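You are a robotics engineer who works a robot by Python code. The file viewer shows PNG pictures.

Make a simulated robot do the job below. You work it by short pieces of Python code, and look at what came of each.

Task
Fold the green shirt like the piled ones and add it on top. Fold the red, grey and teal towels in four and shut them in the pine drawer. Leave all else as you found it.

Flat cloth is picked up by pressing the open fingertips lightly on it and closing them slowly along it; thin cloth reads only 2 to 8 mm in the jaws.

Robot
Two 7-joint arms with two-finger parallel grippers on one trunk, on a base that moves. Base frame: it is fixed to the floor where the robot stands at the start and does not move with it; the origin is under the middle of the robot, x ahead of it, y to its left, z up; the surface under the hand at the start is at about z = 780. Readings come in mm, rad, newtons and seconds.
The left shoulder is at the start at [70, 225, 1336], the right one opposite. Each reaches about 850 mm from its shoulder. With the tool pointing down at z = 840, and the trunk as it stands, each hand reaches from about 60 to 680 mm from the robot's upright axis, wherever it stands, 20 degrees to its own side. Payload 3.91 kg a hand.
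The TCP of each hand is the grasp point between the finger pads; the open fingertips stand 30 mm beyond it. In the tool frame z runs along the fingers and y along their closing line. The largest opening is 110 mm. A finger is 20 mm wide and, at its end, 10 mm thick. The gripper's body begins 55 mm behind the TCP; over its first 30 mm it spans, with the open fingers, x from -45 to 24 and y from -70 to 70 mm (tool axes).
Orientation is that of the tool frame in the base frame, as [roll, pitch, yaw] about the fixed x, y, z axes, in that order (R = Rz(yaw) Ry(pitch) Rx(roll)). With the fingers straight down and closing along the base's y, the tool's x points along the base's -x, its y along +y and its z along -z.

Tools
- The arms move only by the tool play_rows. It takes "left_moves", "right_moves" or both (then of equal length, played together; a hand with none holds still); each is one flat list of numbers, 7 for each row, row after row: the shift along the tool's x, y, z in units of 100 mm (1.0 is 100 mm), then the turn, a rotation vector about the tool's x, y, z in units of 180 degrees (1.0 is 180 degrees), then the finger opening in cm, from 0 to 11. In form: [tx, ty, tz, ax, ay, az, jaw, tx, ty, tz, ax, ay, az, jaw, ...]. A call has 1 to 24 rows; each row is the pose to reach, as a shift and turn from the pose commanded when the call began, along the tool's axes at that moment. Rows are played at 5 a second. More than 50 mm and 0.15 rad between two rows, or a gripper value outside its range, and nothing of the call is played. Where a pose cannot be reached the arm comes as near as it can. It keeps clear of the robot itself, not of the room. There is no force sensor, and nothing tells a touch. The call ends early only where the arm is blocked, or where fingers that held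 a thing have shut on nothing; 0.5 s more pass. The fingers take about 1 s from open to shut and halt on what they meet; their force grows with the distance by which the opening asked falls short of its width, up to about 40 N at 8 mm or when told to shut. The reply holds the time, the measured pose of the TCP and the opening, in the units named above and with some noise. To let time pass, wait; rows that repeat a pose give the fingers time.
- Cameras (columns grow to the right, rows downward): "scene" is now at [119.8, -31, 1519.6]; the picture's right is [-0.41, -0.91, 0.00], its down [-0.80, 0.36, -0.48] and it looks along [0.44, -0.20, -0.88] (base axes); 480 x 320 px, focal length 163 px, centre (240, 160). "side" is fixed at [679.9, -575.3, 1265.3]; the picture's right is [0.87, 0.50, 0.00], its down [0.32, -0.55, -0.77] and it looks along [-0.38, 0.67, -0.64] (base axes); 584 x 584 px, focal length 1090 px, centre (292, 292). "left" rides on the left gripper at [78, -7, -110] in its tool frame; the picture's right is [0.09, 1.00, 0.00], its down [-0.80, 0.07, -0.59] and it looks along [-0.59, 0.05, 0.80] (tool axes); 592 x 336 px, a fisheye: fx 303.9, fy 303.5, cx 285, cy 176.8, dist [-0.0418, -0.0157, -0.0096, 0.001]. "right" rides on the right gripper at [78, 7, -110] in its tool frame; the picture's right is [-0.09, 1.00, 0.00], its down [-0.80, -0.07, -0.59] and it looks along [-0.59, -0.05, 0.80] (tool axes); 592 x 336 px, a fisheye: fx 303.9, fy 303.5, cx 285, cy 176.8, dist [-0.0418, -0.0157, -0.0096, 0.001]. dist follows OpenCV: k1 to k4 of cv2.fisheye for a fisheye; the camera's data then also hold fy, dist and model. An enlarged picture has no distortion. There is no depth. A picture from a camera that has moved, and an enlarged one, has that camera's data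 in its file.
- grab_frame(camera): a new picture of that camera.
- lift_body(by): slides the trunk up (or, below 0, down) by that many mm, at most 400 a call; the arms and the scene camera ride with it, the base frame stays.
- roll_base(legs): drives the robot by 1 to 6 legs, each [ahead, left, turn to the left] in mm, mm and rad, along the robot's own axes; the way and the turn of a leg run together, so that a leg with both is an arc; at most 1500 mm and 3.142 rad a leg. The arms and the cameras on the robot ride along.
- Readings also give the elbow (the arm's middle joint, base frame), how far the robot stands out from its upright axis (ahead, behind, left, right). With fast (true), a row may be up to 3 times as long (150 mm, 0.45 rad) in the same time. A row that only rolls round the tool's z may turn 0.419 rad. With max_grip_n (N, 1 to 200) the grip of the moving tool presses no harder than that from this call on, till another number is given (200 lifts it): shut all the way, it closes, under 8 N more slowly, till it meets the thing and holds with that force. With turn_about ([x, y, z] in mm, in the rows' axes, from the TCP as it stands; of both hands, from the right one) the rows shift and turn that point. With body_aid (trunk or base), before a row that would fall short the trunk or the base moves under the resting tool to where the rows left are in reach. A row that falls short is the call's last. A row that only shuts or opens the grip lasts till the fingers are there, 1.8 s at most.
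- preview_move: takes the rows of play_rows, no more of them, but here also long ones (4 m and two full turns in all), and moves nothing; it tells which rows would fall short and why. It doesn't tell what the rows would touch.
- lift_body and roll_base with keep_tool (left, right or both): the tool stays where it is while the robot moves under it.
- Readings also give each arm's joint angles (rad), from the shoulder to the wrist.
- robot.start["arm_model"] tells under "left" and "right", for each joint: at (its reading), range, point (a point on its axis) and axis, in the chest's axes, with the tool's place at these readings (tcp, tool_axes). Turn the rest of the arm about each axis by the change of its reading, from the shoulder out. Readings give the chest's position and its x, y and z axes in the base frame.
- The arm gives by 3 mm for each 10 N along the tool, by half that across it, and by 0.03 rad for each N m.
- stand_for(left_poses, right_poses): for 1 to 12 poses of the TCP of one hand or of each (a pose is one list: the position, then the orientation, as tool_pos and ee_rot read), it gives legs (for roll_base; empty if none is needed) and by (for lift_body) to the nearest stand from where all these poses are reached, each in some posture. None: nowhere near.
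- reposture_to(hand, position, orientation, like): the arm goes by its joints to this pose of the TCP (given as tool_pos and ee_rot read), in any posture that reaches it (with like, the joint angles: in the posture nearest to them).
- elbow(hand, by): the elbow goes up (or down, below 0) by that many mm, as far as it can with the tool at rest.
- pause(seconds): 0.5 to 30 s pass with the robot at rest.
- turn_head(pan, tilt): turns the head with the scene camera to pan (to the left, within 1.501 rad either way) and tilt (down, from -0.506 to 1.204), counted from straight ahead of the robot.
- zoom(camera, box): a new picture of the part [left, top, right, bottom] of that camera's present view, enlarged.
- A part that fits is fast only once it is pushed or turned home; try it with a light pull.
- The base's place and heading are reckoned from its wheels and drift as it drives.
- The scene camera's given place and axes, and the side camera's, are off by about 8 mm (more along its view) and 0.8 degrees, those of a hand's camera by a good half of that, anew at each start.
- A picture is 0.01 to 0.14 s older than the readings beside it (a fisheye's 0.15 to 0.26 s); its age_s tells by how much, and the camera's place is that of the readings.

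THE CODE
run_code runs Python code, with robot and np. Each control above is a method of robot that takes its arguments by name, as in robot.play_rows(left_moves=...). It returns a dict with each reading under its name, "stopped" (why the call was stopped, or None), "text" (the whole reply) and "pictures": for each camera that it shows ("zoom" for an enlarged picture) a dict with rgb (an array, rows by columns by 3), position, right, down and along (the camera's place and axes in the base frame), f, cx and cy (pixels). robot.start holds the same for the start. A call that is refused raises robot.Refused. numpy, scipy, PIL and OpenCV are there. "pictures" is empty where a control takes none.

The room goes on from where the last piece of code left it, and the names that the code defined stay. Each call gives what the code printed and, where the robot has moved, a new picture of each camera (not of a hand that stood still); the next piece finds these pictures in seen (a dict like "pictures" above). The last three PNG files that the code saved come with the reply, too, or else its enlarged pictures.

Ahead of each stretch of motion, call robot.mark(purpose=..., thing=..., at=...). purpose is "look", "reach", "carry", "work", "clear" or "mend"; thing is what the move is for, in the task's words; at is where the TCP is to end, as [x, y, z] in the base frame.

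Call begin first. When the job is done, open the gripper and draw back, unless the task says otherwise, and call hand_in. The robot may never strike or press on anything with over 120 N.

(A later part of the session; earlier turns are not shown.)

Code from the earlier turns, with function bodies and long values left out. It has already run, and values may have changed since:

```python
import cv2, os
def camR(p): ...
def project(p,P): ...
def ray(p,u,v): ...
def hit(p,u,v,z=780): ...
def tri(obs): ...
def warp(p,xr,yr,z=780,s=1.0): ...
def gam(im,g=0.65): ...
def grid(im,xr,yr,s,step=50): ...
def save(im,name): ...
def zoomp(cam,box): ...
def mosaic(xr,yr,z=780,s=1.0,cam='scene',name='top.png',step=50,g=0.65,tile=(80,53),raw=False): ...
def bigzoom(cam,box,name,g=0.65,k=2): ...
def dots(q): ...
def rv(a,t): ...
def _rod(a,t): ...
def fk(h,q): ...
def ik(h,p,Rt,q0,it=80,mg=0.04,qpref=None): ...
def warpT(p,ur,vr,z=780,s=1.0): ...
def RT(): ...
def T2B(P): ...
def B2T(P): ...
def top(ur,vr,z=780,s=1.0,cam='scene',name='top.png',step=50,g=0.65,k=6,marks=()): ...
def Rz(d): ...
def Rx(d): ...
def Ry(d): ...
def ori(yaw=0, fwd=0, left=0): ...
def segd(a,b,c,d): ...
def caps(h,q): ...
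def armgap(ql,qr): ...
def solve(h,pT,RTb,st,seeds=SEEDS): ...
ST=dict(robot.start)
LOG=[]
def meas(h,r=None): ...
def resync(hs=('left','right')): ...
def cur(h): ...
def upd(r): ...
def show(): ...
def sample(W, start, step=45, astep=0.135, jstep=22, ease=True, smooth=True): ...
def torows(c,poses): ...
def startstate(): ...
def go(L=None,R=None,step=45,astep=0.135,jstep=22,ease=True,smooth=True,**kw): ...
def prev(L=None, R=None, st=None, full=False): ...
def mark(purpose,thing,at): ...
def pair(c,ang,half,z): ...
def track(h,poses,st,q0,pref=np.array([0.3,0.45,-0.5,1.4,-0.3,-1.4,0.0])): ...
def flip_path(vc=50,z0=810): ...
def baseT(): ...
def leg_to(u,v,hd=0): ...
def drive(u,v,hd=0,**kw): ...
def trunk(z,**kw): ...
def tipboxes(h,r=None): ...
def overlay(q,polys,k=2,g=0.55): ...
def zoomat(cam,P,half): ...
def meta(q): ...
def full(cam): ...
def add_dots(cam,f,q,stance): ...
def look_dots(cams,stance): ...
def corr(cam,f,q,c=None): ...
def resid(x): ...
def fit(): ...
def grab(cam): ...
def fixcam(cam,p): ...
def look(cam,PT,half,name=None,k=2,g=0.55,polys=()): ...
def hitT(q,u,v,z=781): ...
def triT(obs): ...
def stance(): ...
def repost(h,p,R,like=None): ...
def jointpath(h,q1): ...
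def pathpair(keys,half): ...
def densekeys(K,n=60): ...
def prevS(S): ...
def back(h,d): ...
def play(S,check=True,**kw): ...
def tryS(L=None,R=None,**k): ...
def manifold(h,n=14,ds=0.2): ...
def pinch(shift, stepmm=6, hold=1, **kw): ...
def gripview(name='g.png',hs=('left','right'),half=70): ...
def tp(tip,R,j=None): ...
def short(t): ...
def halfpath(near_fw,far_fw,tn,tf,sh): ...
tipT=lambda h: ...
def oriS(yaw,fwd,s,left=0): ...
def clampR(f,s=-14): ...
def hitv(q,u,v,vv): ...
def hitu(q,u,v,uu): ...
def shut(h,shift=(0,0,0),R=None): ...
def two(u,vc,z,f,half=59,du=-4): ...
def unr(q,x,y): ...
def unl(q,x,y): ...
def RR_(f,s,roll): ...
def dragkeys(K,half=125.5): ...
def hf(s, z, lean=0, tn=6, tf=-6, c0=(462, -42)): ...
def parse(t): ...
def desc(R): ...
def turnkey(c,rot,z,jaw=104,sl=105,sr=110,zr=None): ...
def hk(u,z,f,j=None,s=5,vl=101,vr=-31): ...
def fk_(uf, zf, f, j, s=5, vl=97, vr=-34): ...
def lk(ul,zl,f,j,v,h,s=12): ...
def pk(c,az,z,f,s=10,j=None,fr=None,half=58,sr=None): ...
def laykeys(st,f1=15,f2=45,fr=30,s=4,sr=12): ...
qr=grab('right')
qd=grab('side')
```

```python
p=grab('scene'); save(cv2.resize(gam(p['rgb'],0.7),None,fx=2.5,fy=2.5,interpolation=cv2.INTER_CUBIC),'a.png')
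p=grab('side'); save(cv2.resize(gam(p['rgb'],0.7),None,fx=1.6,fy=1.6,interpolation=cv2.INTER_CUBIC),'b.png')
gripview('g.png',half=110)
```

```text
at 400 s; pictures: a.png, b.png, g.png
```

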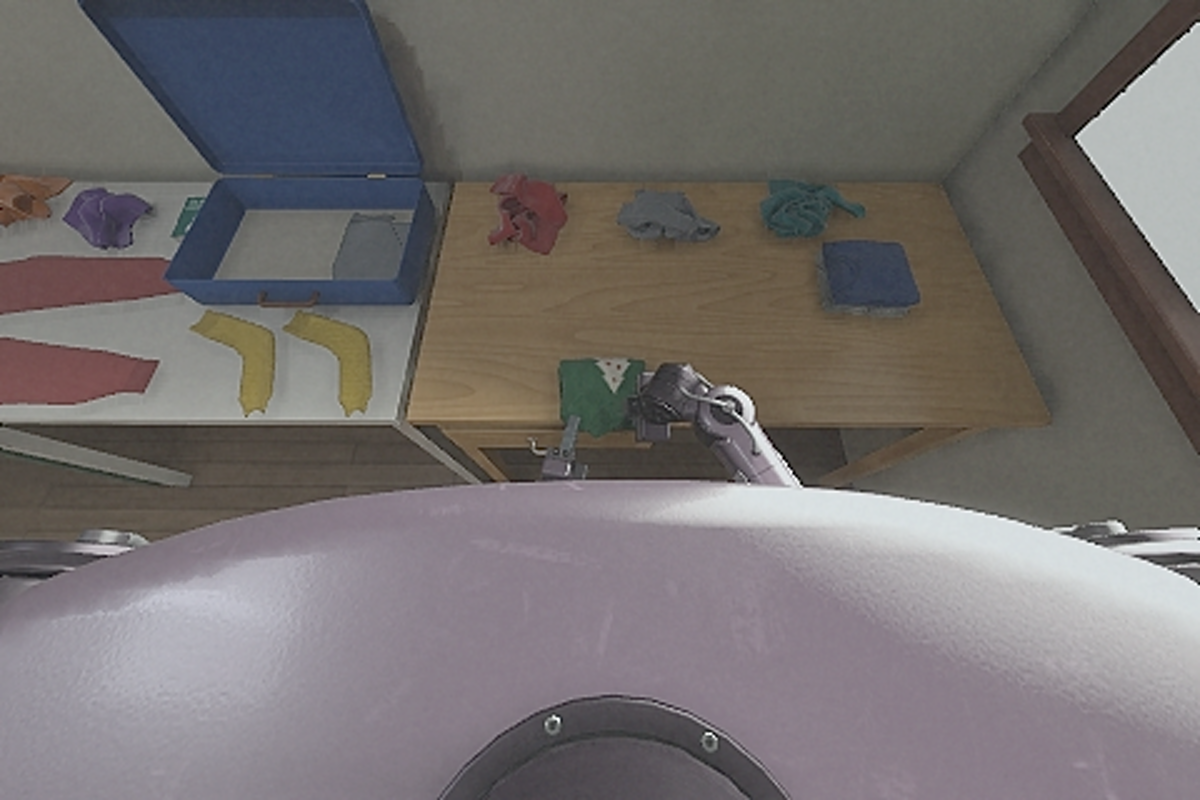

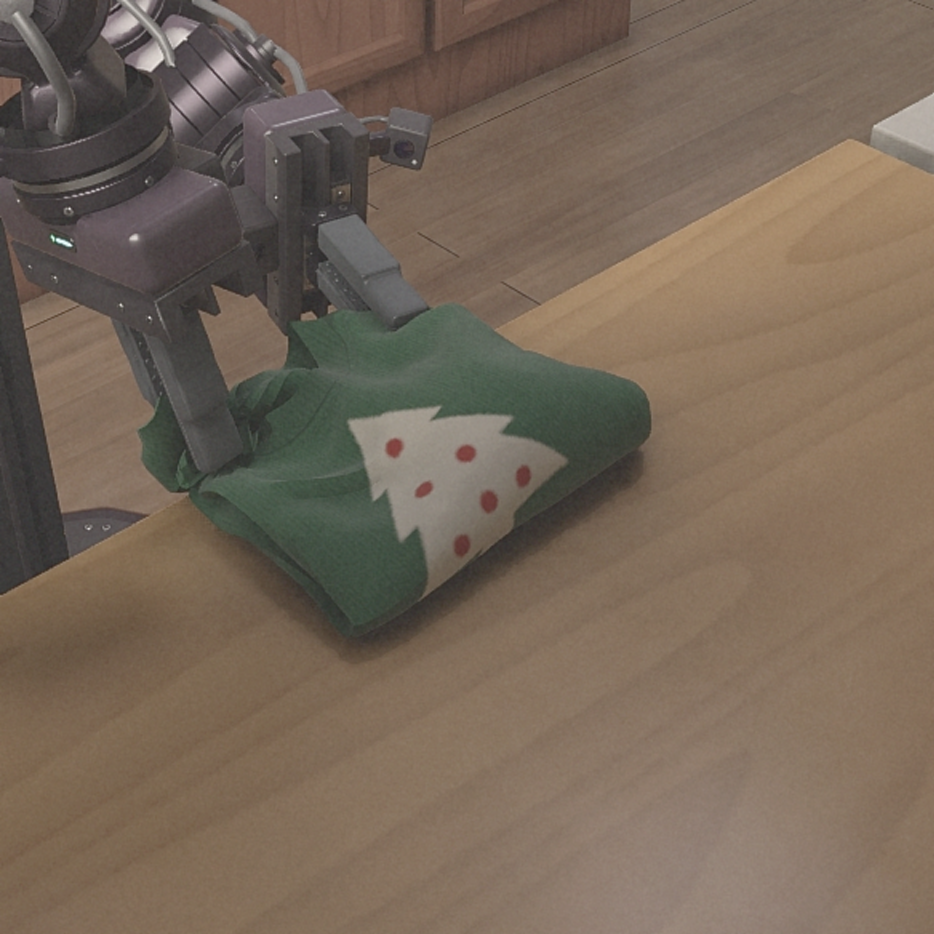

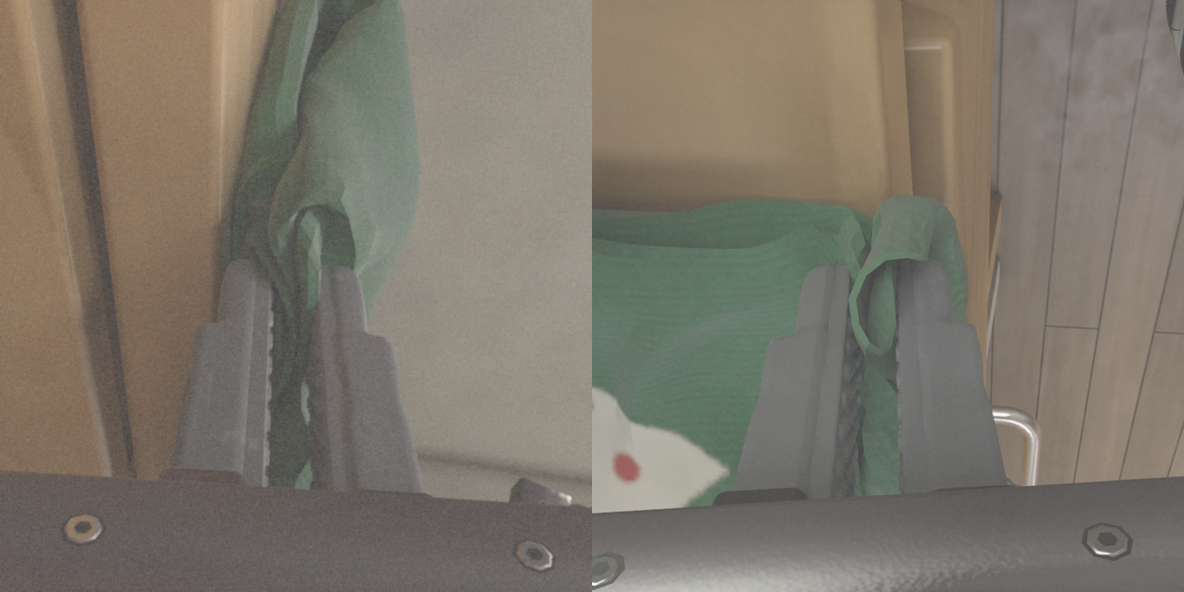

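```python
print(tipT('left'),tipT('right'))
K=[(tp((338,87,835),oriS(-90,72,-11)),tp((339,-31,834),oriS(90,22,-8))),
   (tp((378,87,895),oriS(-90,56,-9)),tp((378,-31,895),oriS(90,34,-9))),
   (tp((432,87,965),oriS(-90,42,-6)),tp((432,-31,965),oriS(90,40,-10)))]
S=tryS([k[0] for k in K],[k[1] for k in K],step=25,astep=0.1)
# check the lay-down from the planned stance again, with the actual lift end
for st in [(150,-320,-22,1380),(150,-320,-25,1380),(140,-310,-25,1380)]:
    KK=laykeys(st,s=5,sr=11)[1:]
    print(st,short(prev([k[0] for k in KK],[k[1] for k in KK],st=st)))
```

```text
[322.87  87.32 797.27] [326.15 -31.04 794.9 ]
11 every row is in reach
(150, -320, -22, 1380) OK
(150, -320, -25, 1380) OK
(140, -310, -25, 1380) OK
at 400 s; pictures: scene, side
```

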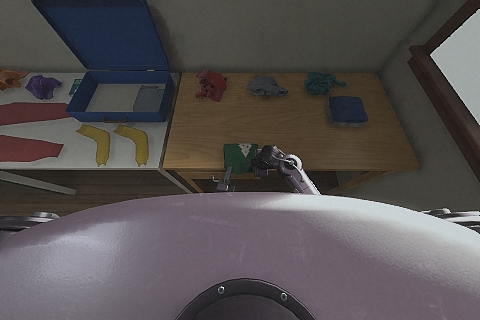

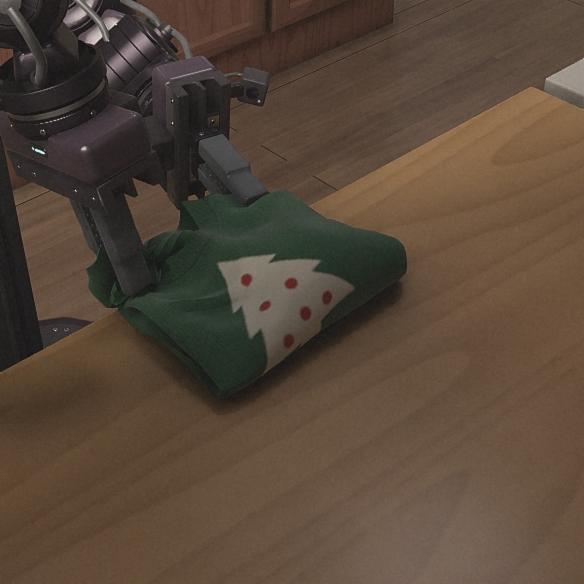

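```python
mark('carry','green shirt',(412,28,988))
play(S); show()
p=grab('side'); save(cv2.resize(gam(p['rgb'],0.7),None,fx=1.6,fy=1.6,interpolation=cv2.INTER_CUBIC),'b.png')
gripview('g.png',half=140)
look('scene',(432,28,900),50,'a.png',k=2)
```

```text
left T [412.7  89.8 986.5] d [ 0.6 -0.4 -0.7] jaw 8.2 q [0.127, 0.401, -0.843, 2.042, 0.457, -1.23, -1.129]
right T [414.3 -36.8 987.2] d [ 1.2 -0.6 -0.4] jaw 7.4 q [0.068, 0.473, -0.572, 2.089, -0.3, -1.189, -0.545]
t 402.8 base [-66.  36.] 0.7 chest z 1330.0 out [510.0, 260.0, 400.0, 430.0]
at 405 s; pictures: scene, right, left, side, b.png, g.png, a.png
```

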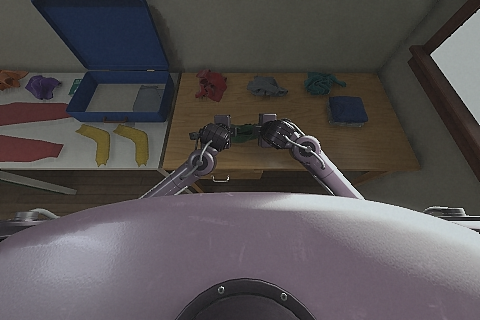

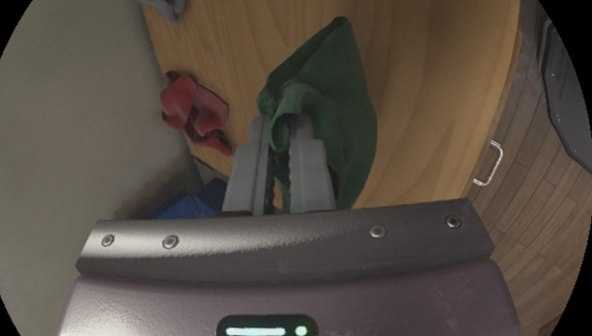

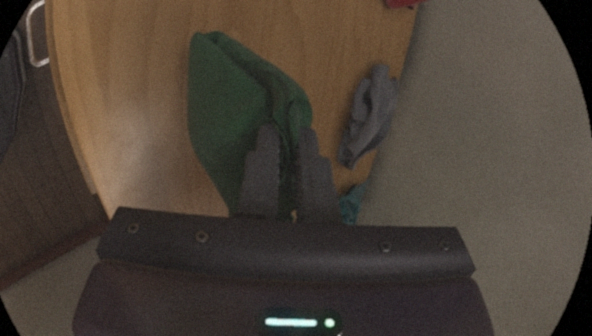

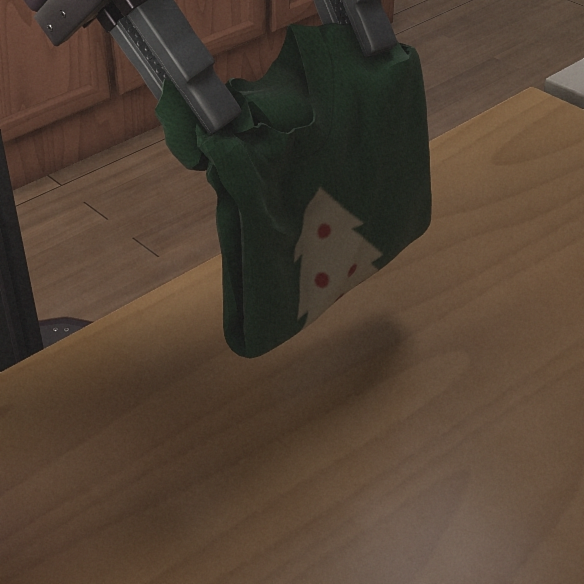

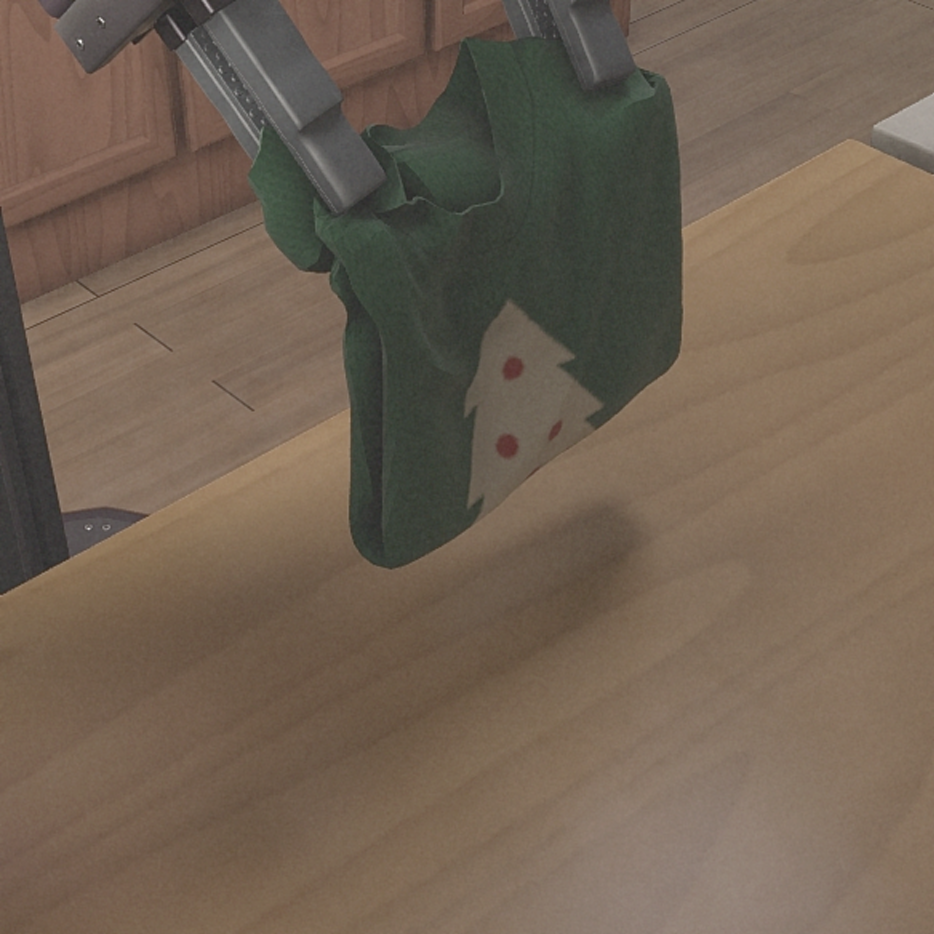

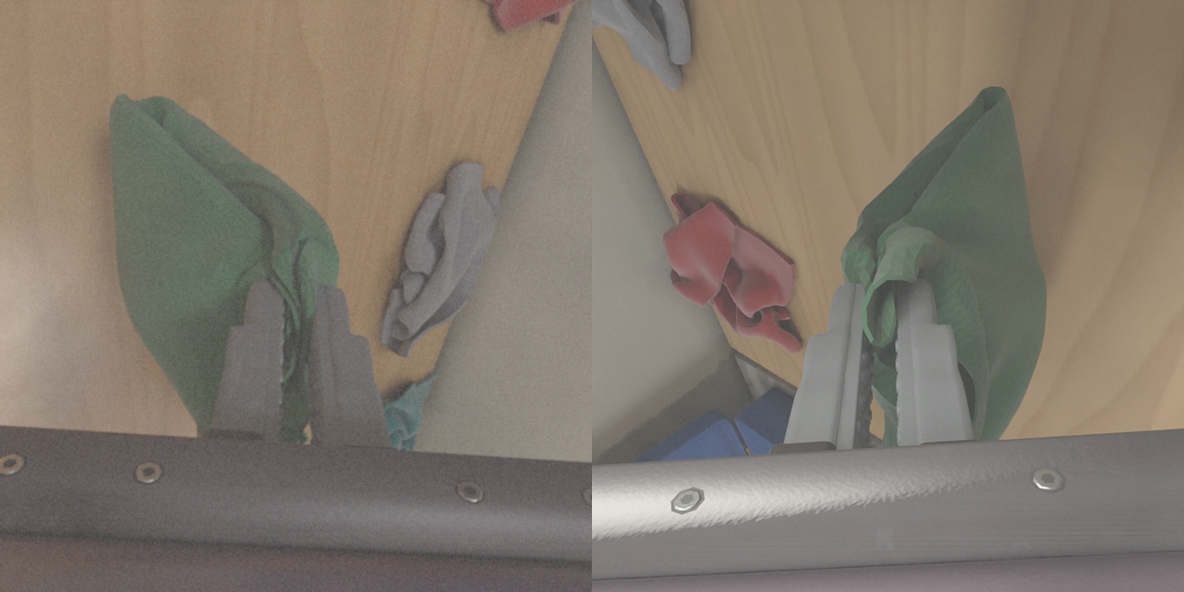

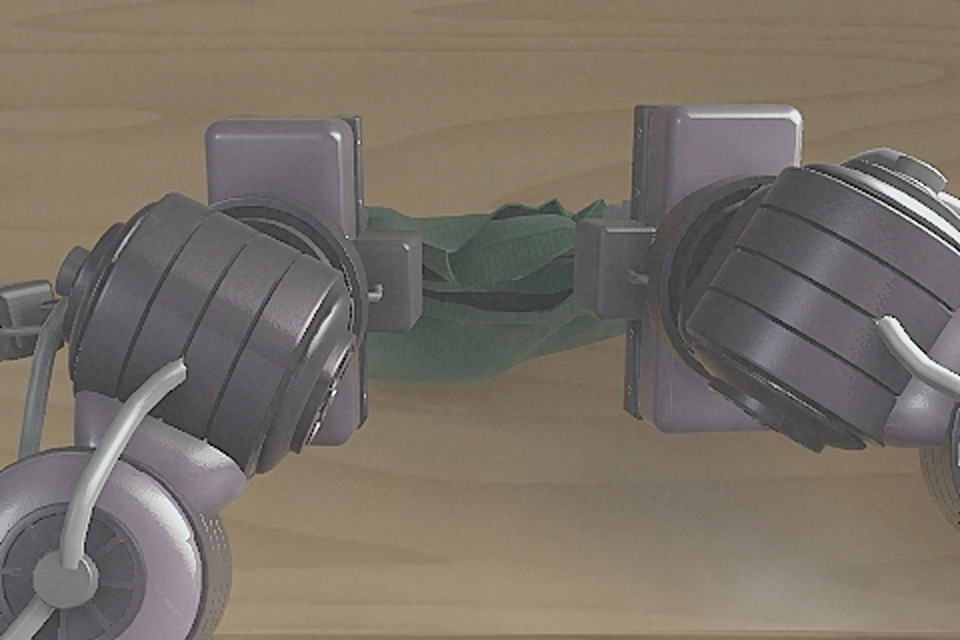

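```python
p=grab('side')
for px in [(247,357),(430,225),(420,50),(205,140)]:
    print(px,[hitu(p,*px,u).round(0) for u in (425,435,445)])
mark('carry','green shirt',(595,-510,1038))
trunk(1380); drive(150,-320,-24); show()
print(tipT('left'),tipT('right'))
top((520,800),(-700,-420),z=818,s=3,name='a.png',step=20)
gripview('g.png',half=160)
```

```text
(247, 357) [array([425., -21., 780.]), array([435., -29., 792.]), array([445., -37., 804.])]
(430, 225) [array([425., 156., 796.]), array([435., 144., 808.]), array([445., 131., 820.])]
(420, 50) [array([425., 129., 945.]), array([435., 117., 953.]), array([445., 104., 961.])]
(205, 140) [array([425., -44., 954.]), array([435., -52., 961.]), array([445., -60., 969.])]
left T [ 601.4 -480.2 1036.4] d [0. 0. 0.] jaw 8.2 q [0.133, 0.401, -0.84, 2.044, 0.436, -1.246, -1.112]
right T [ 550.1 -594.7 1036.7] d [0. 0. 0.] jaw 7.4 q [0.068, 0.473, -0.574, 2.091, -0.3, -1.19, -0.546]
t 411.2 base [ 143. -327.] -24.3 chest z 1379.2 out [510.0, 260.0, 400.0, 430.0]
[ 618.08 -491.35 1014.15] [ 569.55 -597.89 1014.09]
at 412 s; pictures: scene, right, left, side, a.png, g.png
```

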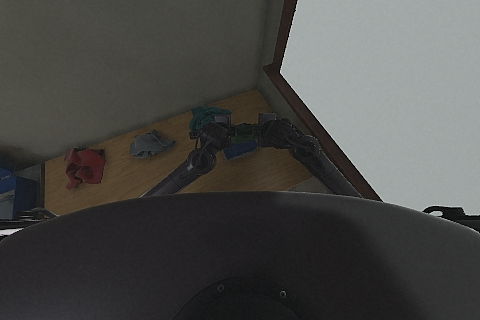

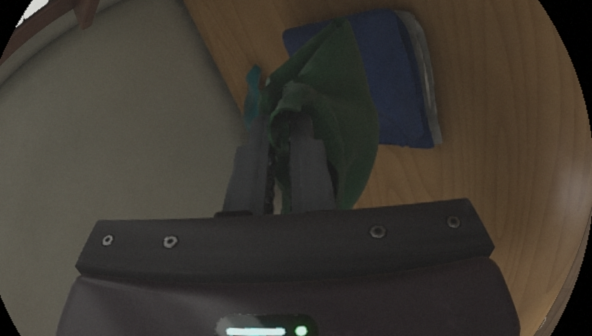

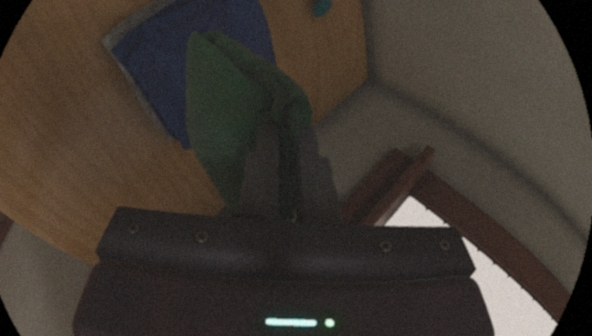

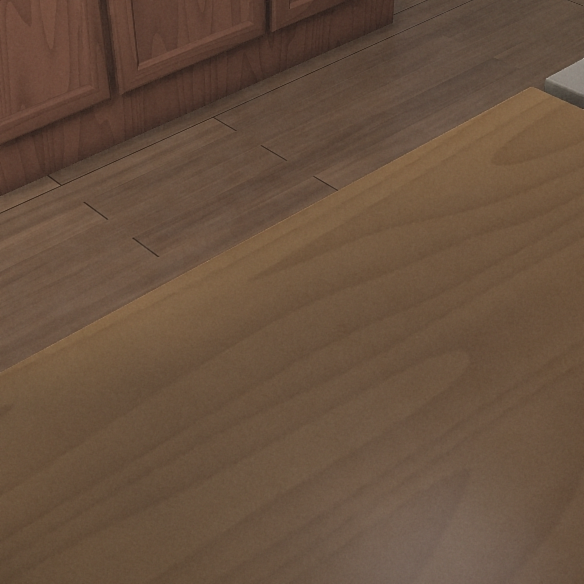

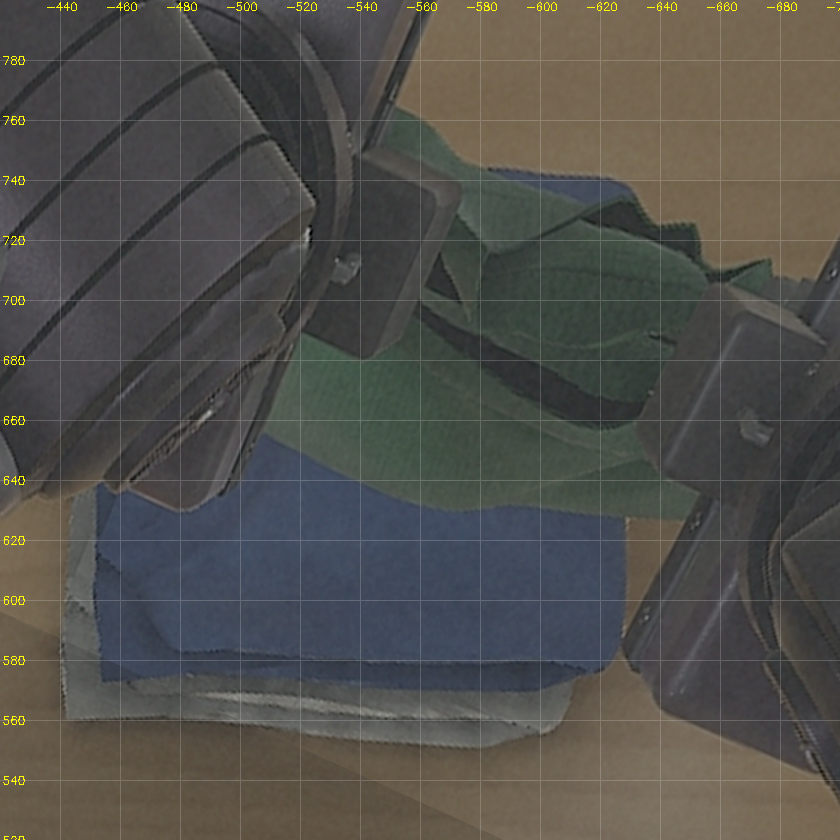

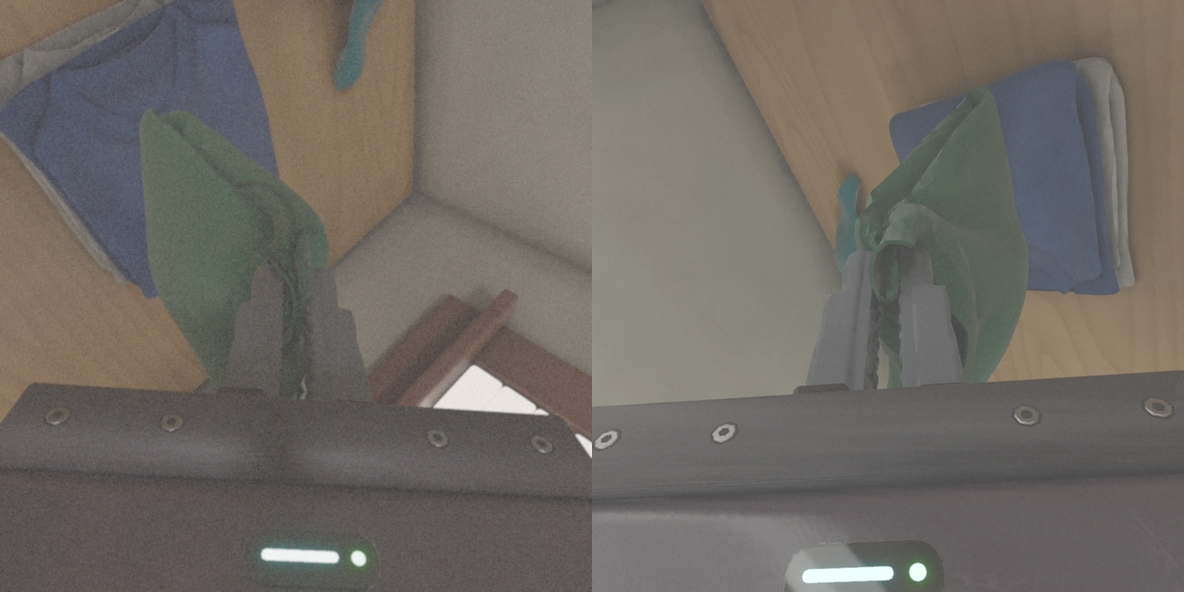

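```python
top((520,800),(-700,-420),z=818,s=2.4,cam='left',name='a.png',step=20,k=3,g=0.5)
top((520,800),(-700,-420),z=818,s=2.4,cam='right',name='b.png',step=20,k=3,g=0.5)
print(ST['left_elbow'] if 'left_elbow' in ST else [k for k in ST])
```

```text
[348.0, -187.0, 1102.0]
at 412 s; pictures: a.png, b.png
```

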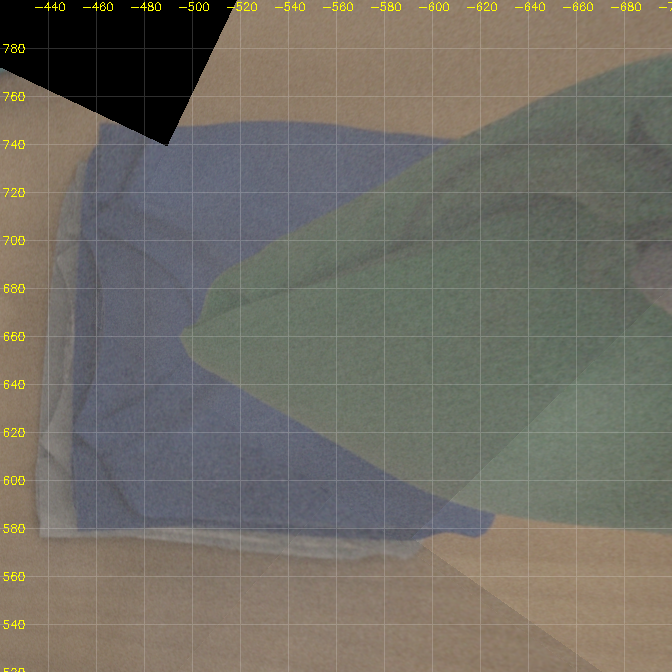

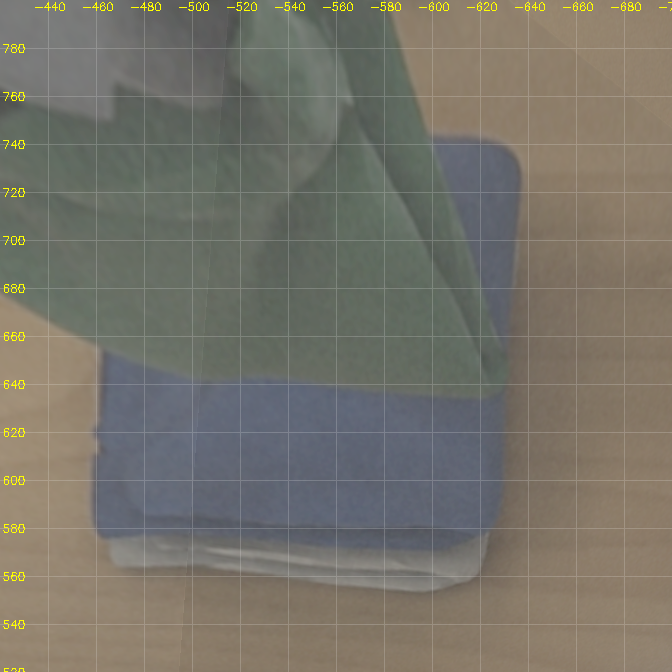

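```python
print('elbows',B2T(ST['left_elbow']),B2T(ST['right_elbow']))
def lay2(f1=18,f2=48,fr=38,s=5,sr=11,uc=658,az=-92):
    h=59
    return [pk((625,-578),-58,1000,30,s,half=h,sr=sr),
            pk((uc-3,-604),az,978,f1,s,half=h,sr=sr),
            pk((uc-3,-596),az,948,f1+5,s,half=h,sr=sr),
            pk((uc-2,-563),az,920,f1+14,s,fr=f1+11,half=h,sr=sr),
            pk((uc-1,-524),az,880,(f1+f2)/2+8,s,fr=(f1+fr)/2+5,half=h,sr=sr),
            pk((uc,-496),az,834,f2,s,fr=fr,half=h,sr=sr),
            pk((uc+1,-462),az,862,f2,s,fr=fr,half=h,sr=sr)]
for f2,fr in [(48,38),(55,45),(60,50),(45,30)]:
    K=lay2(f2=f2,fr=fr)
    print(f2,fr,end=' '); S=tryS([k[0] for k in K],[k[1] for k in K],step=25,astep=0.1)
```

```text
elbows [ 387.47  -77.08 1102.  ] [  94.05 -690.68 1109.  ]
48 38 24 right hand would fall short: row 23, 24 (row 23: the arm would meet the robot's body; short by 22.0 mm and 0.0 rad; no clear posture reaches the last pose from here; it does with the base 71.0 mm ahead and 71.0 to the left; it does with the tool turned by [0.14, -0.175, 0.14] rad about the base axes; with body_aid the robot looks for a place from which the rows are in reach)
55 45 24 right hand would fall short: row 22, 23, 24 (row 22: the arm would meet the robot's body; short by 19.0 mm and 0.052 rad; no clear posture reaches the last pose from here; it does with the base 71.0 mm ahead and 71.0 to the left; it does with the tool turned by [0.279, -0.314, 0.314] rad about the base axes; with body_aid the robot looks for a place from which the rows are in reach)
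60 50 24 right hand would fall short: row 21, 22, 23, 24 (row 21: the arm would meet the robot's body; short by 11.0 mm and 0.035 rad; no clear posture reaches the last pose from here; it does with the base 71.0 mm ahead and 71.0 to the left; it does with the tool turned by [0.279, -0.297, 0.332] rad about the base axes; with body_aid the robot looks for a place from which the rows are in reach)
45 30 24 every row is in reach
at 412 s; pictures: scene, side
```

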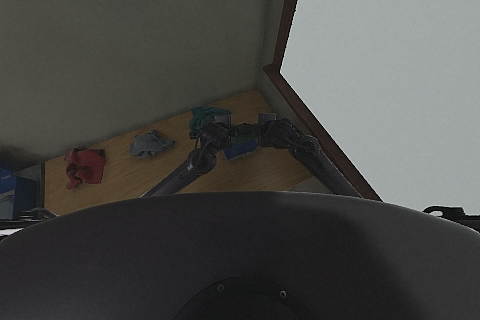

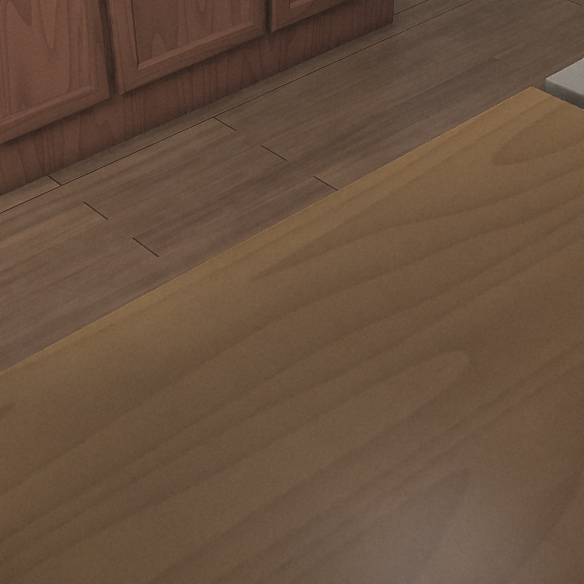

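```python
K=lay2(f2=45,fr=30)
S=tryS([k[0] for k in K[:3]],[k[1] for k in K[:3]],step=25,astep=0.1)
t=track('right',S['right'],stance(),ST['right_joint angles'])
print([np.round(x[0][:4],2) for x in t[::4]])
mark('carry','green shirt',(658,-490,860))
play(S); show(); print('elbows',B2T(ST['left_elbow']),B2T(ST['right_elbow']))
gripview('g.png',half=160)
look('scene',(658,-560,850),50,'a.png',k=2)
```

```text
15 every row is in reach
[array([ 0.08,  0.47, -0.59,  2.08]), array([ 0.24,  0.42, -0.71,  1.98]), array([ 0.31,  0.26, -0.69,  1.82]), array([ 0.36,  0.11, -0.63,  1.63])]
left T [ 717.6 -586.4  975.2] d [ 0.6  0.1 -0.3] jaw 8.2 q [0.857, -0.117, -0.101, 0.623, -1.068, -1.124, -1.567]
right T [ 591.  -581.4  975.3] d [0.3 0.8 0.2] jaw 7.0 q [0.431, 0.161, -0.815, 1.559, -0.241, -1.709, 0.559]
t 417.0 base [ 143. -327.] -24.3 chest z 1378.9 out [720.0, 260.0, 290.0, 330.0]
elbows [ 501.28 -281.75 1199.  ] [ 225.14 -647.47 1114.  ]
at 418 s; pictures: scene, right, left, side, g.png, a.png
```

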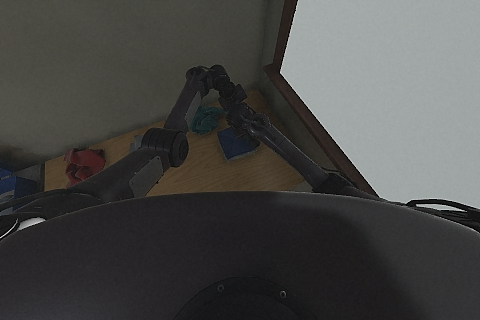

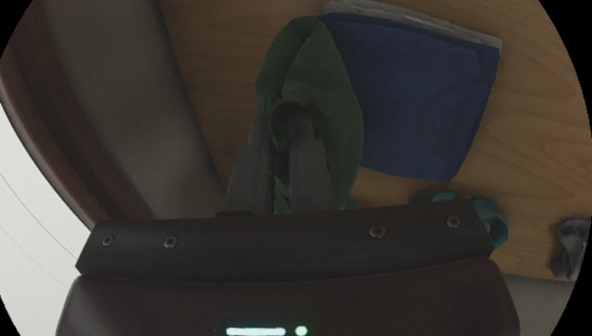

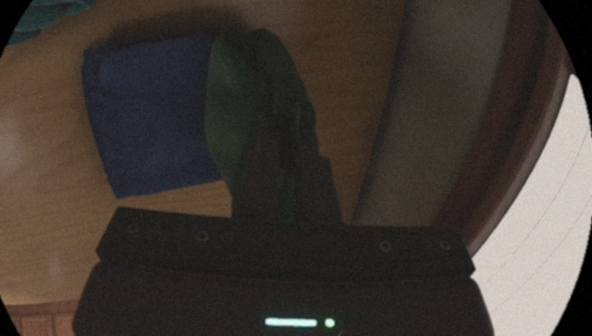

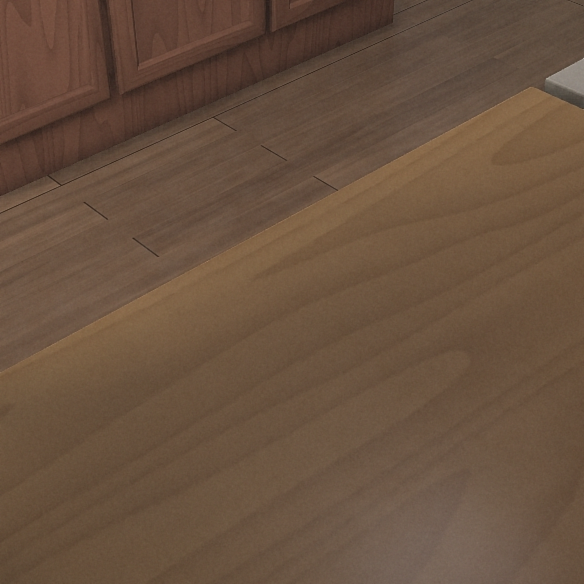

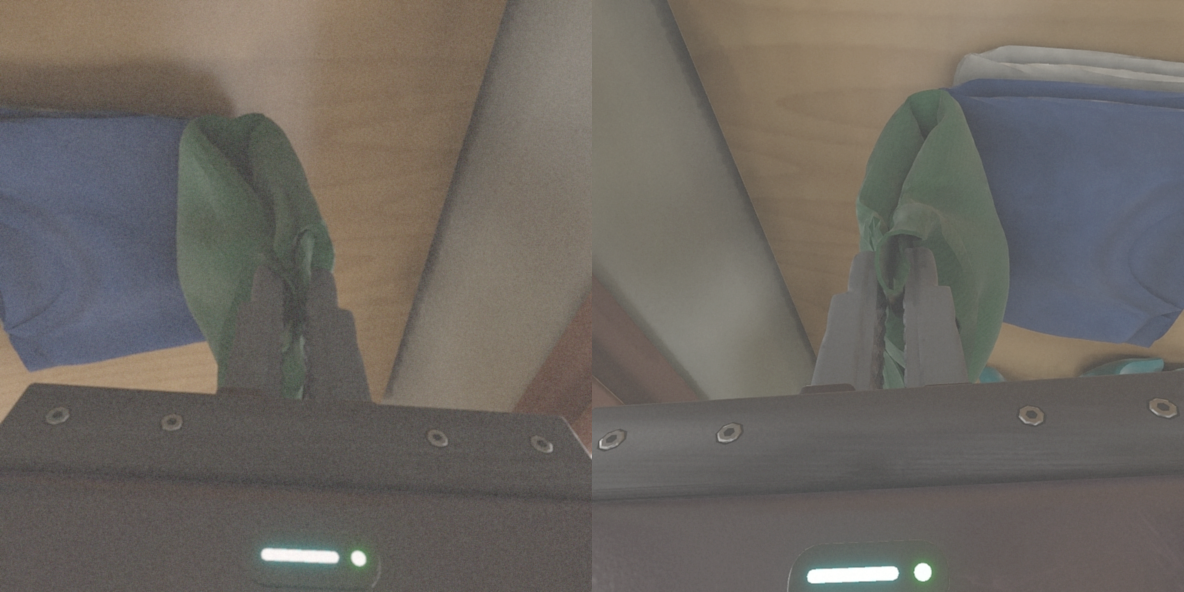

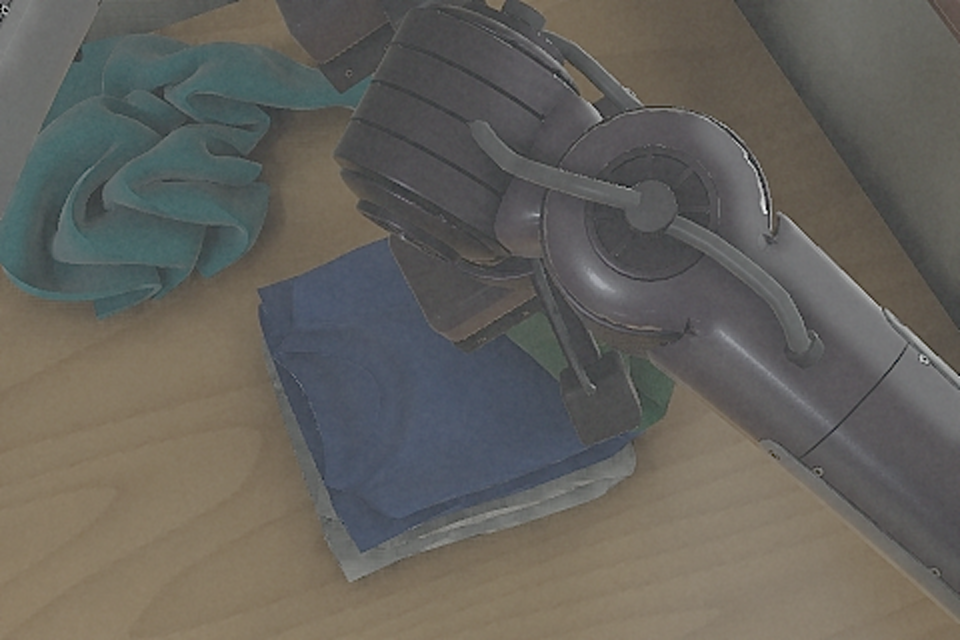

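```python
a=top((540,790),(-700,-480),z=820,s=2.6,cam='left',name='a.png',step=20,k=3,g=0.45)
b=top((540,790),(-700,-480),z=820,s=2.6,cam='right',name='b.png',step=20,k=3,g=0.45)
c=top((540,790),(-700,-480),z=820,s=2.6,cam='scene',name='c.png',step=20,g=0.5)
```

```text
at 418 s; pictures: a.png, b.png, c.png
```

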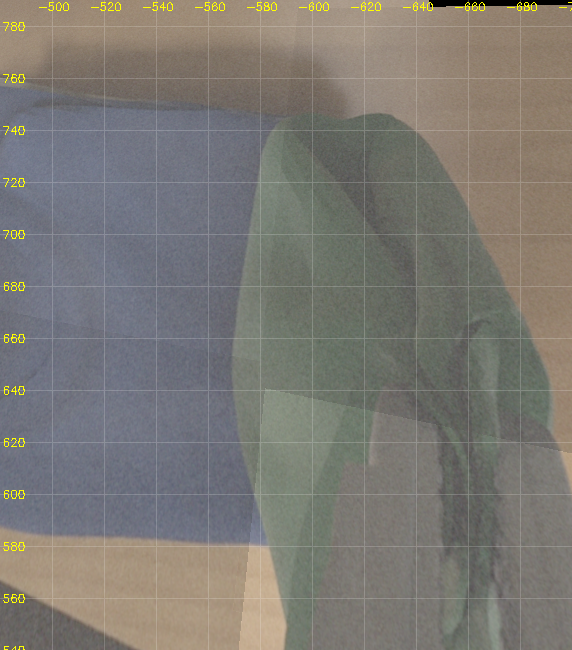

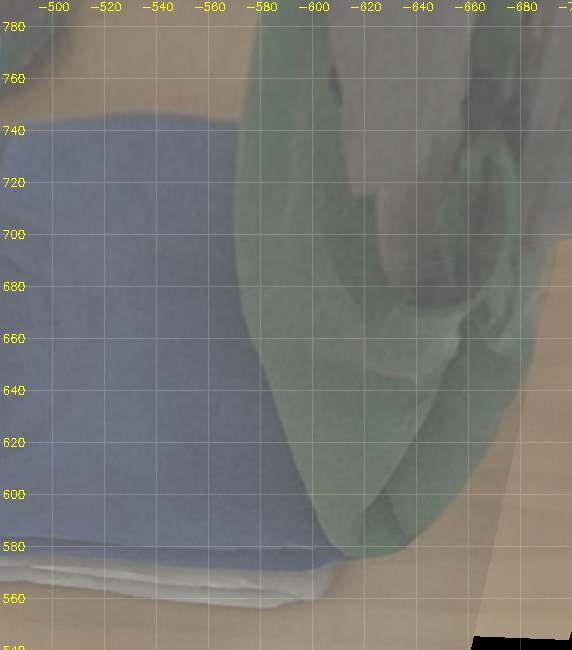

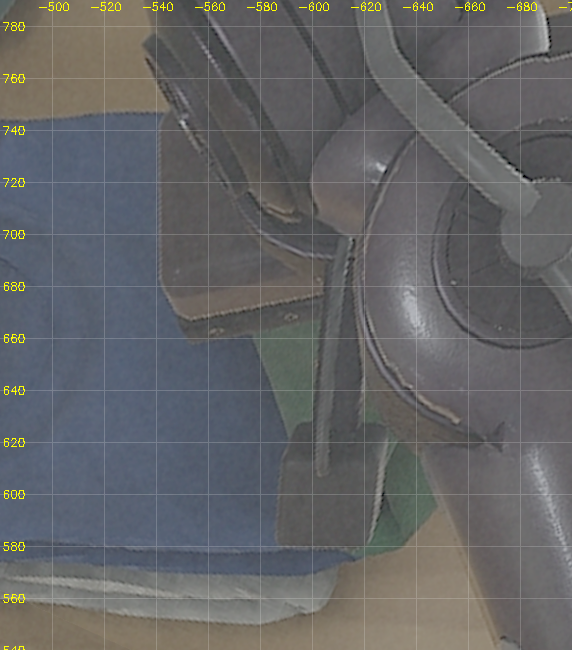

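```python
h=59;az=-92
K=[pk((656,-560),az,926,32,5,fr=28,half=h,sr=11),
   pk((657,-520),az,885,40,5,fr=30,half=h,sr=11),
   pk((658,-497),az,846,45,5,fr=30,half=h,sr=11)]
S=tryS([k[0] for k in K],[k[1] for k in K],step=18,astep=0.1)
mark('carry','green shirt',(658,-480,870))
play(S); show()
gripview('g.png',half=160)
a=top((540,790),(-680,-420),z=828,s=2.6,cam='left',name='a.png',step=20,k=3,g=0.45)
b=top((540,790),(-680,-420),z=828,s=2.6,cam='right',name='b.png',step=20,k=3,g=0.45)
```

```text
10 every row is in reach
left T [ 721.  -476.3  868. ] d [0.7 1.7 0.9] jaw 8.6 q [0.614, 0.101, 0.082, 0.555, -1.117, -0.625, -1.976]
right T [ 594.7 -479.2  872.9] d [0.9 0.9 1.4] jaw 7.4 q [0.567, -0.066, -1.25, 1.072, -0.106, -1.555, 0.806]
t 420.2 base [ 143. -327.] -24.3 chest z 1379.1 out [660.0, 260.0, 340.0, 280.0]
at 421 s; pictures: scene, right, left, side, g.png, a.png, b.png
```

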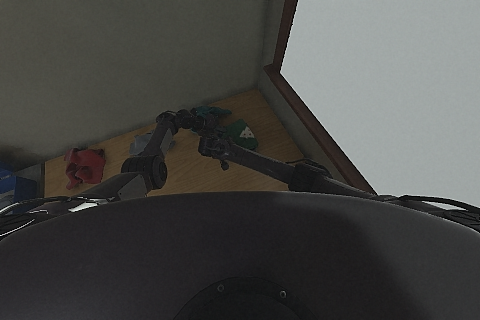

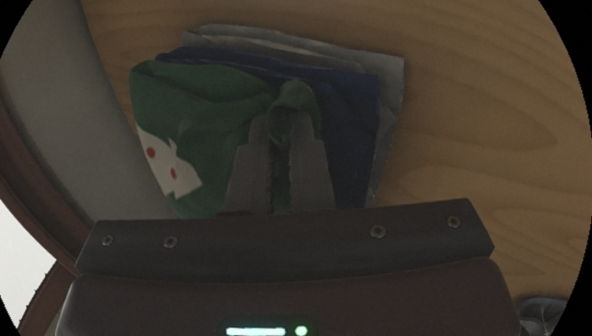

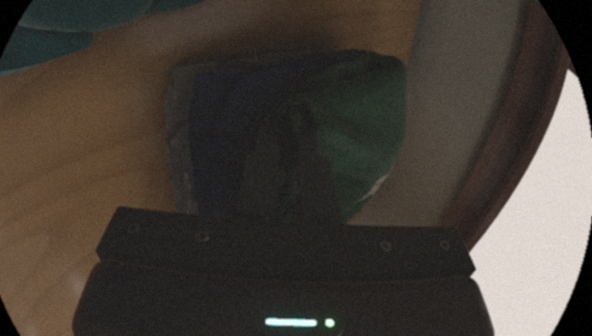

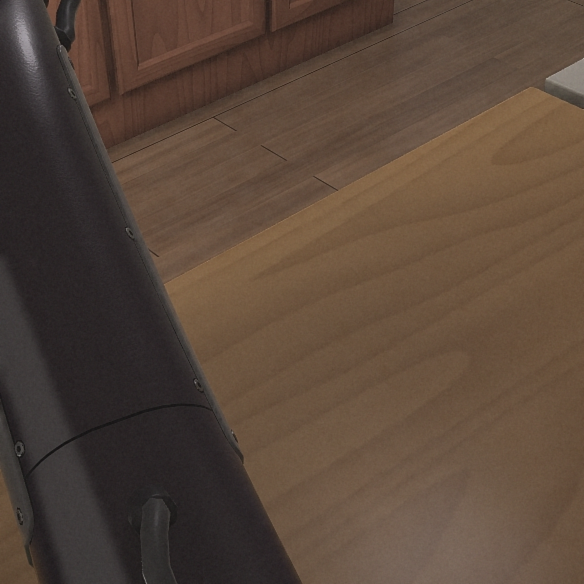

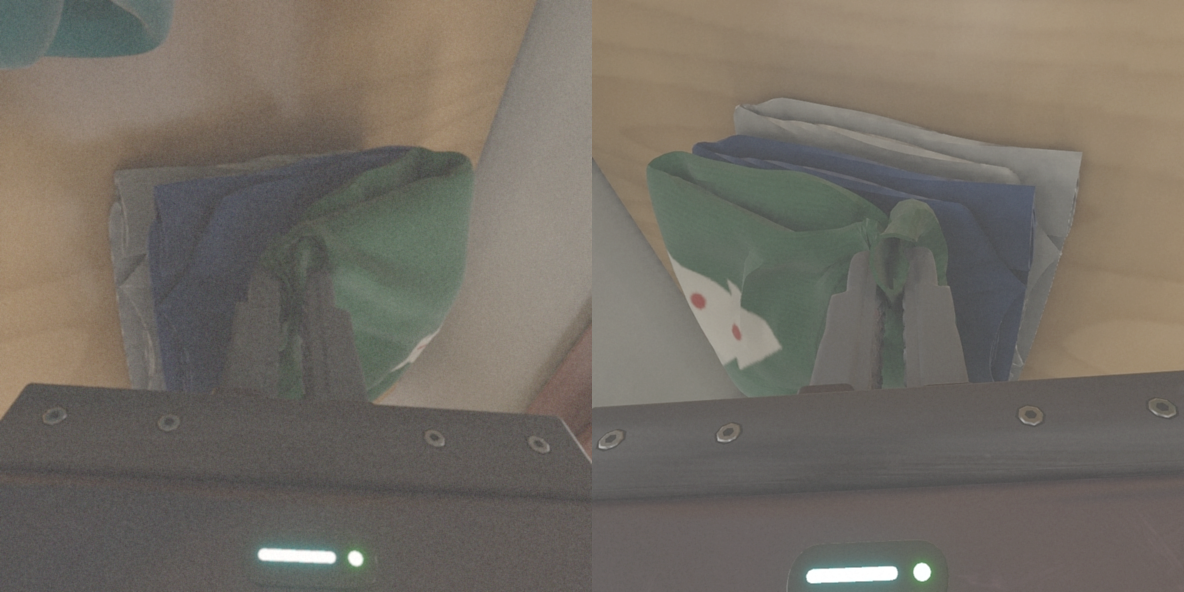

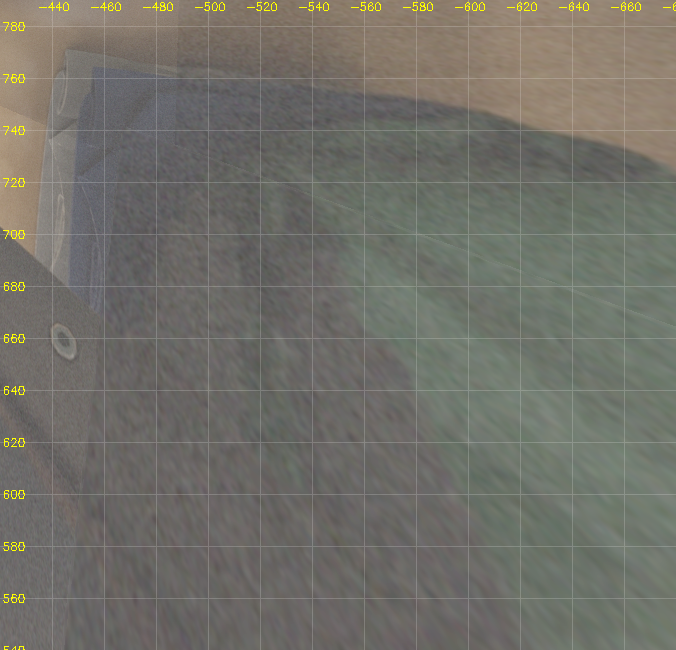

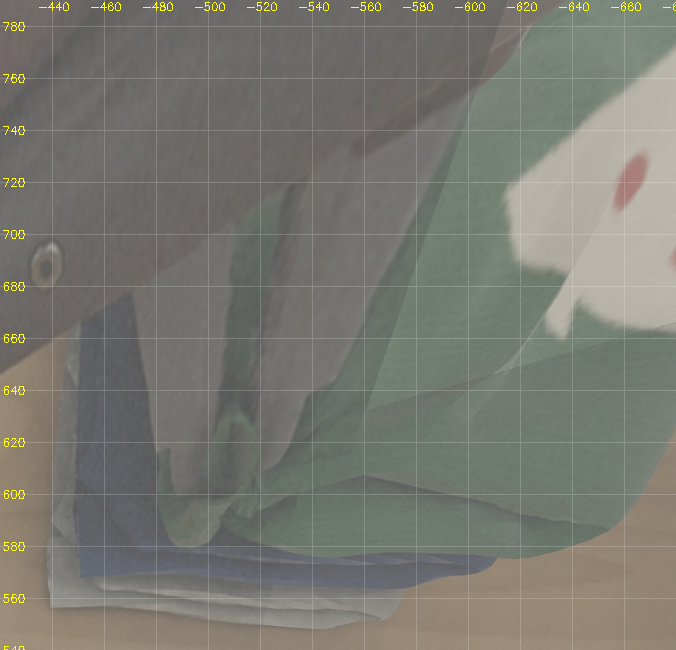

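```python
qs=look('scene',(640,-580,830),30,'a.png',k=2)
qr=look('right',(585,-620,825),60,'b.png',k=1.5)
c=top((540,790),(-700,-440),z=832,s=2.6,cam='scene',name='c.png',step=20,g=0.5)
```

```text
at 421 s; pictures: a.png, b.png, c.png
```

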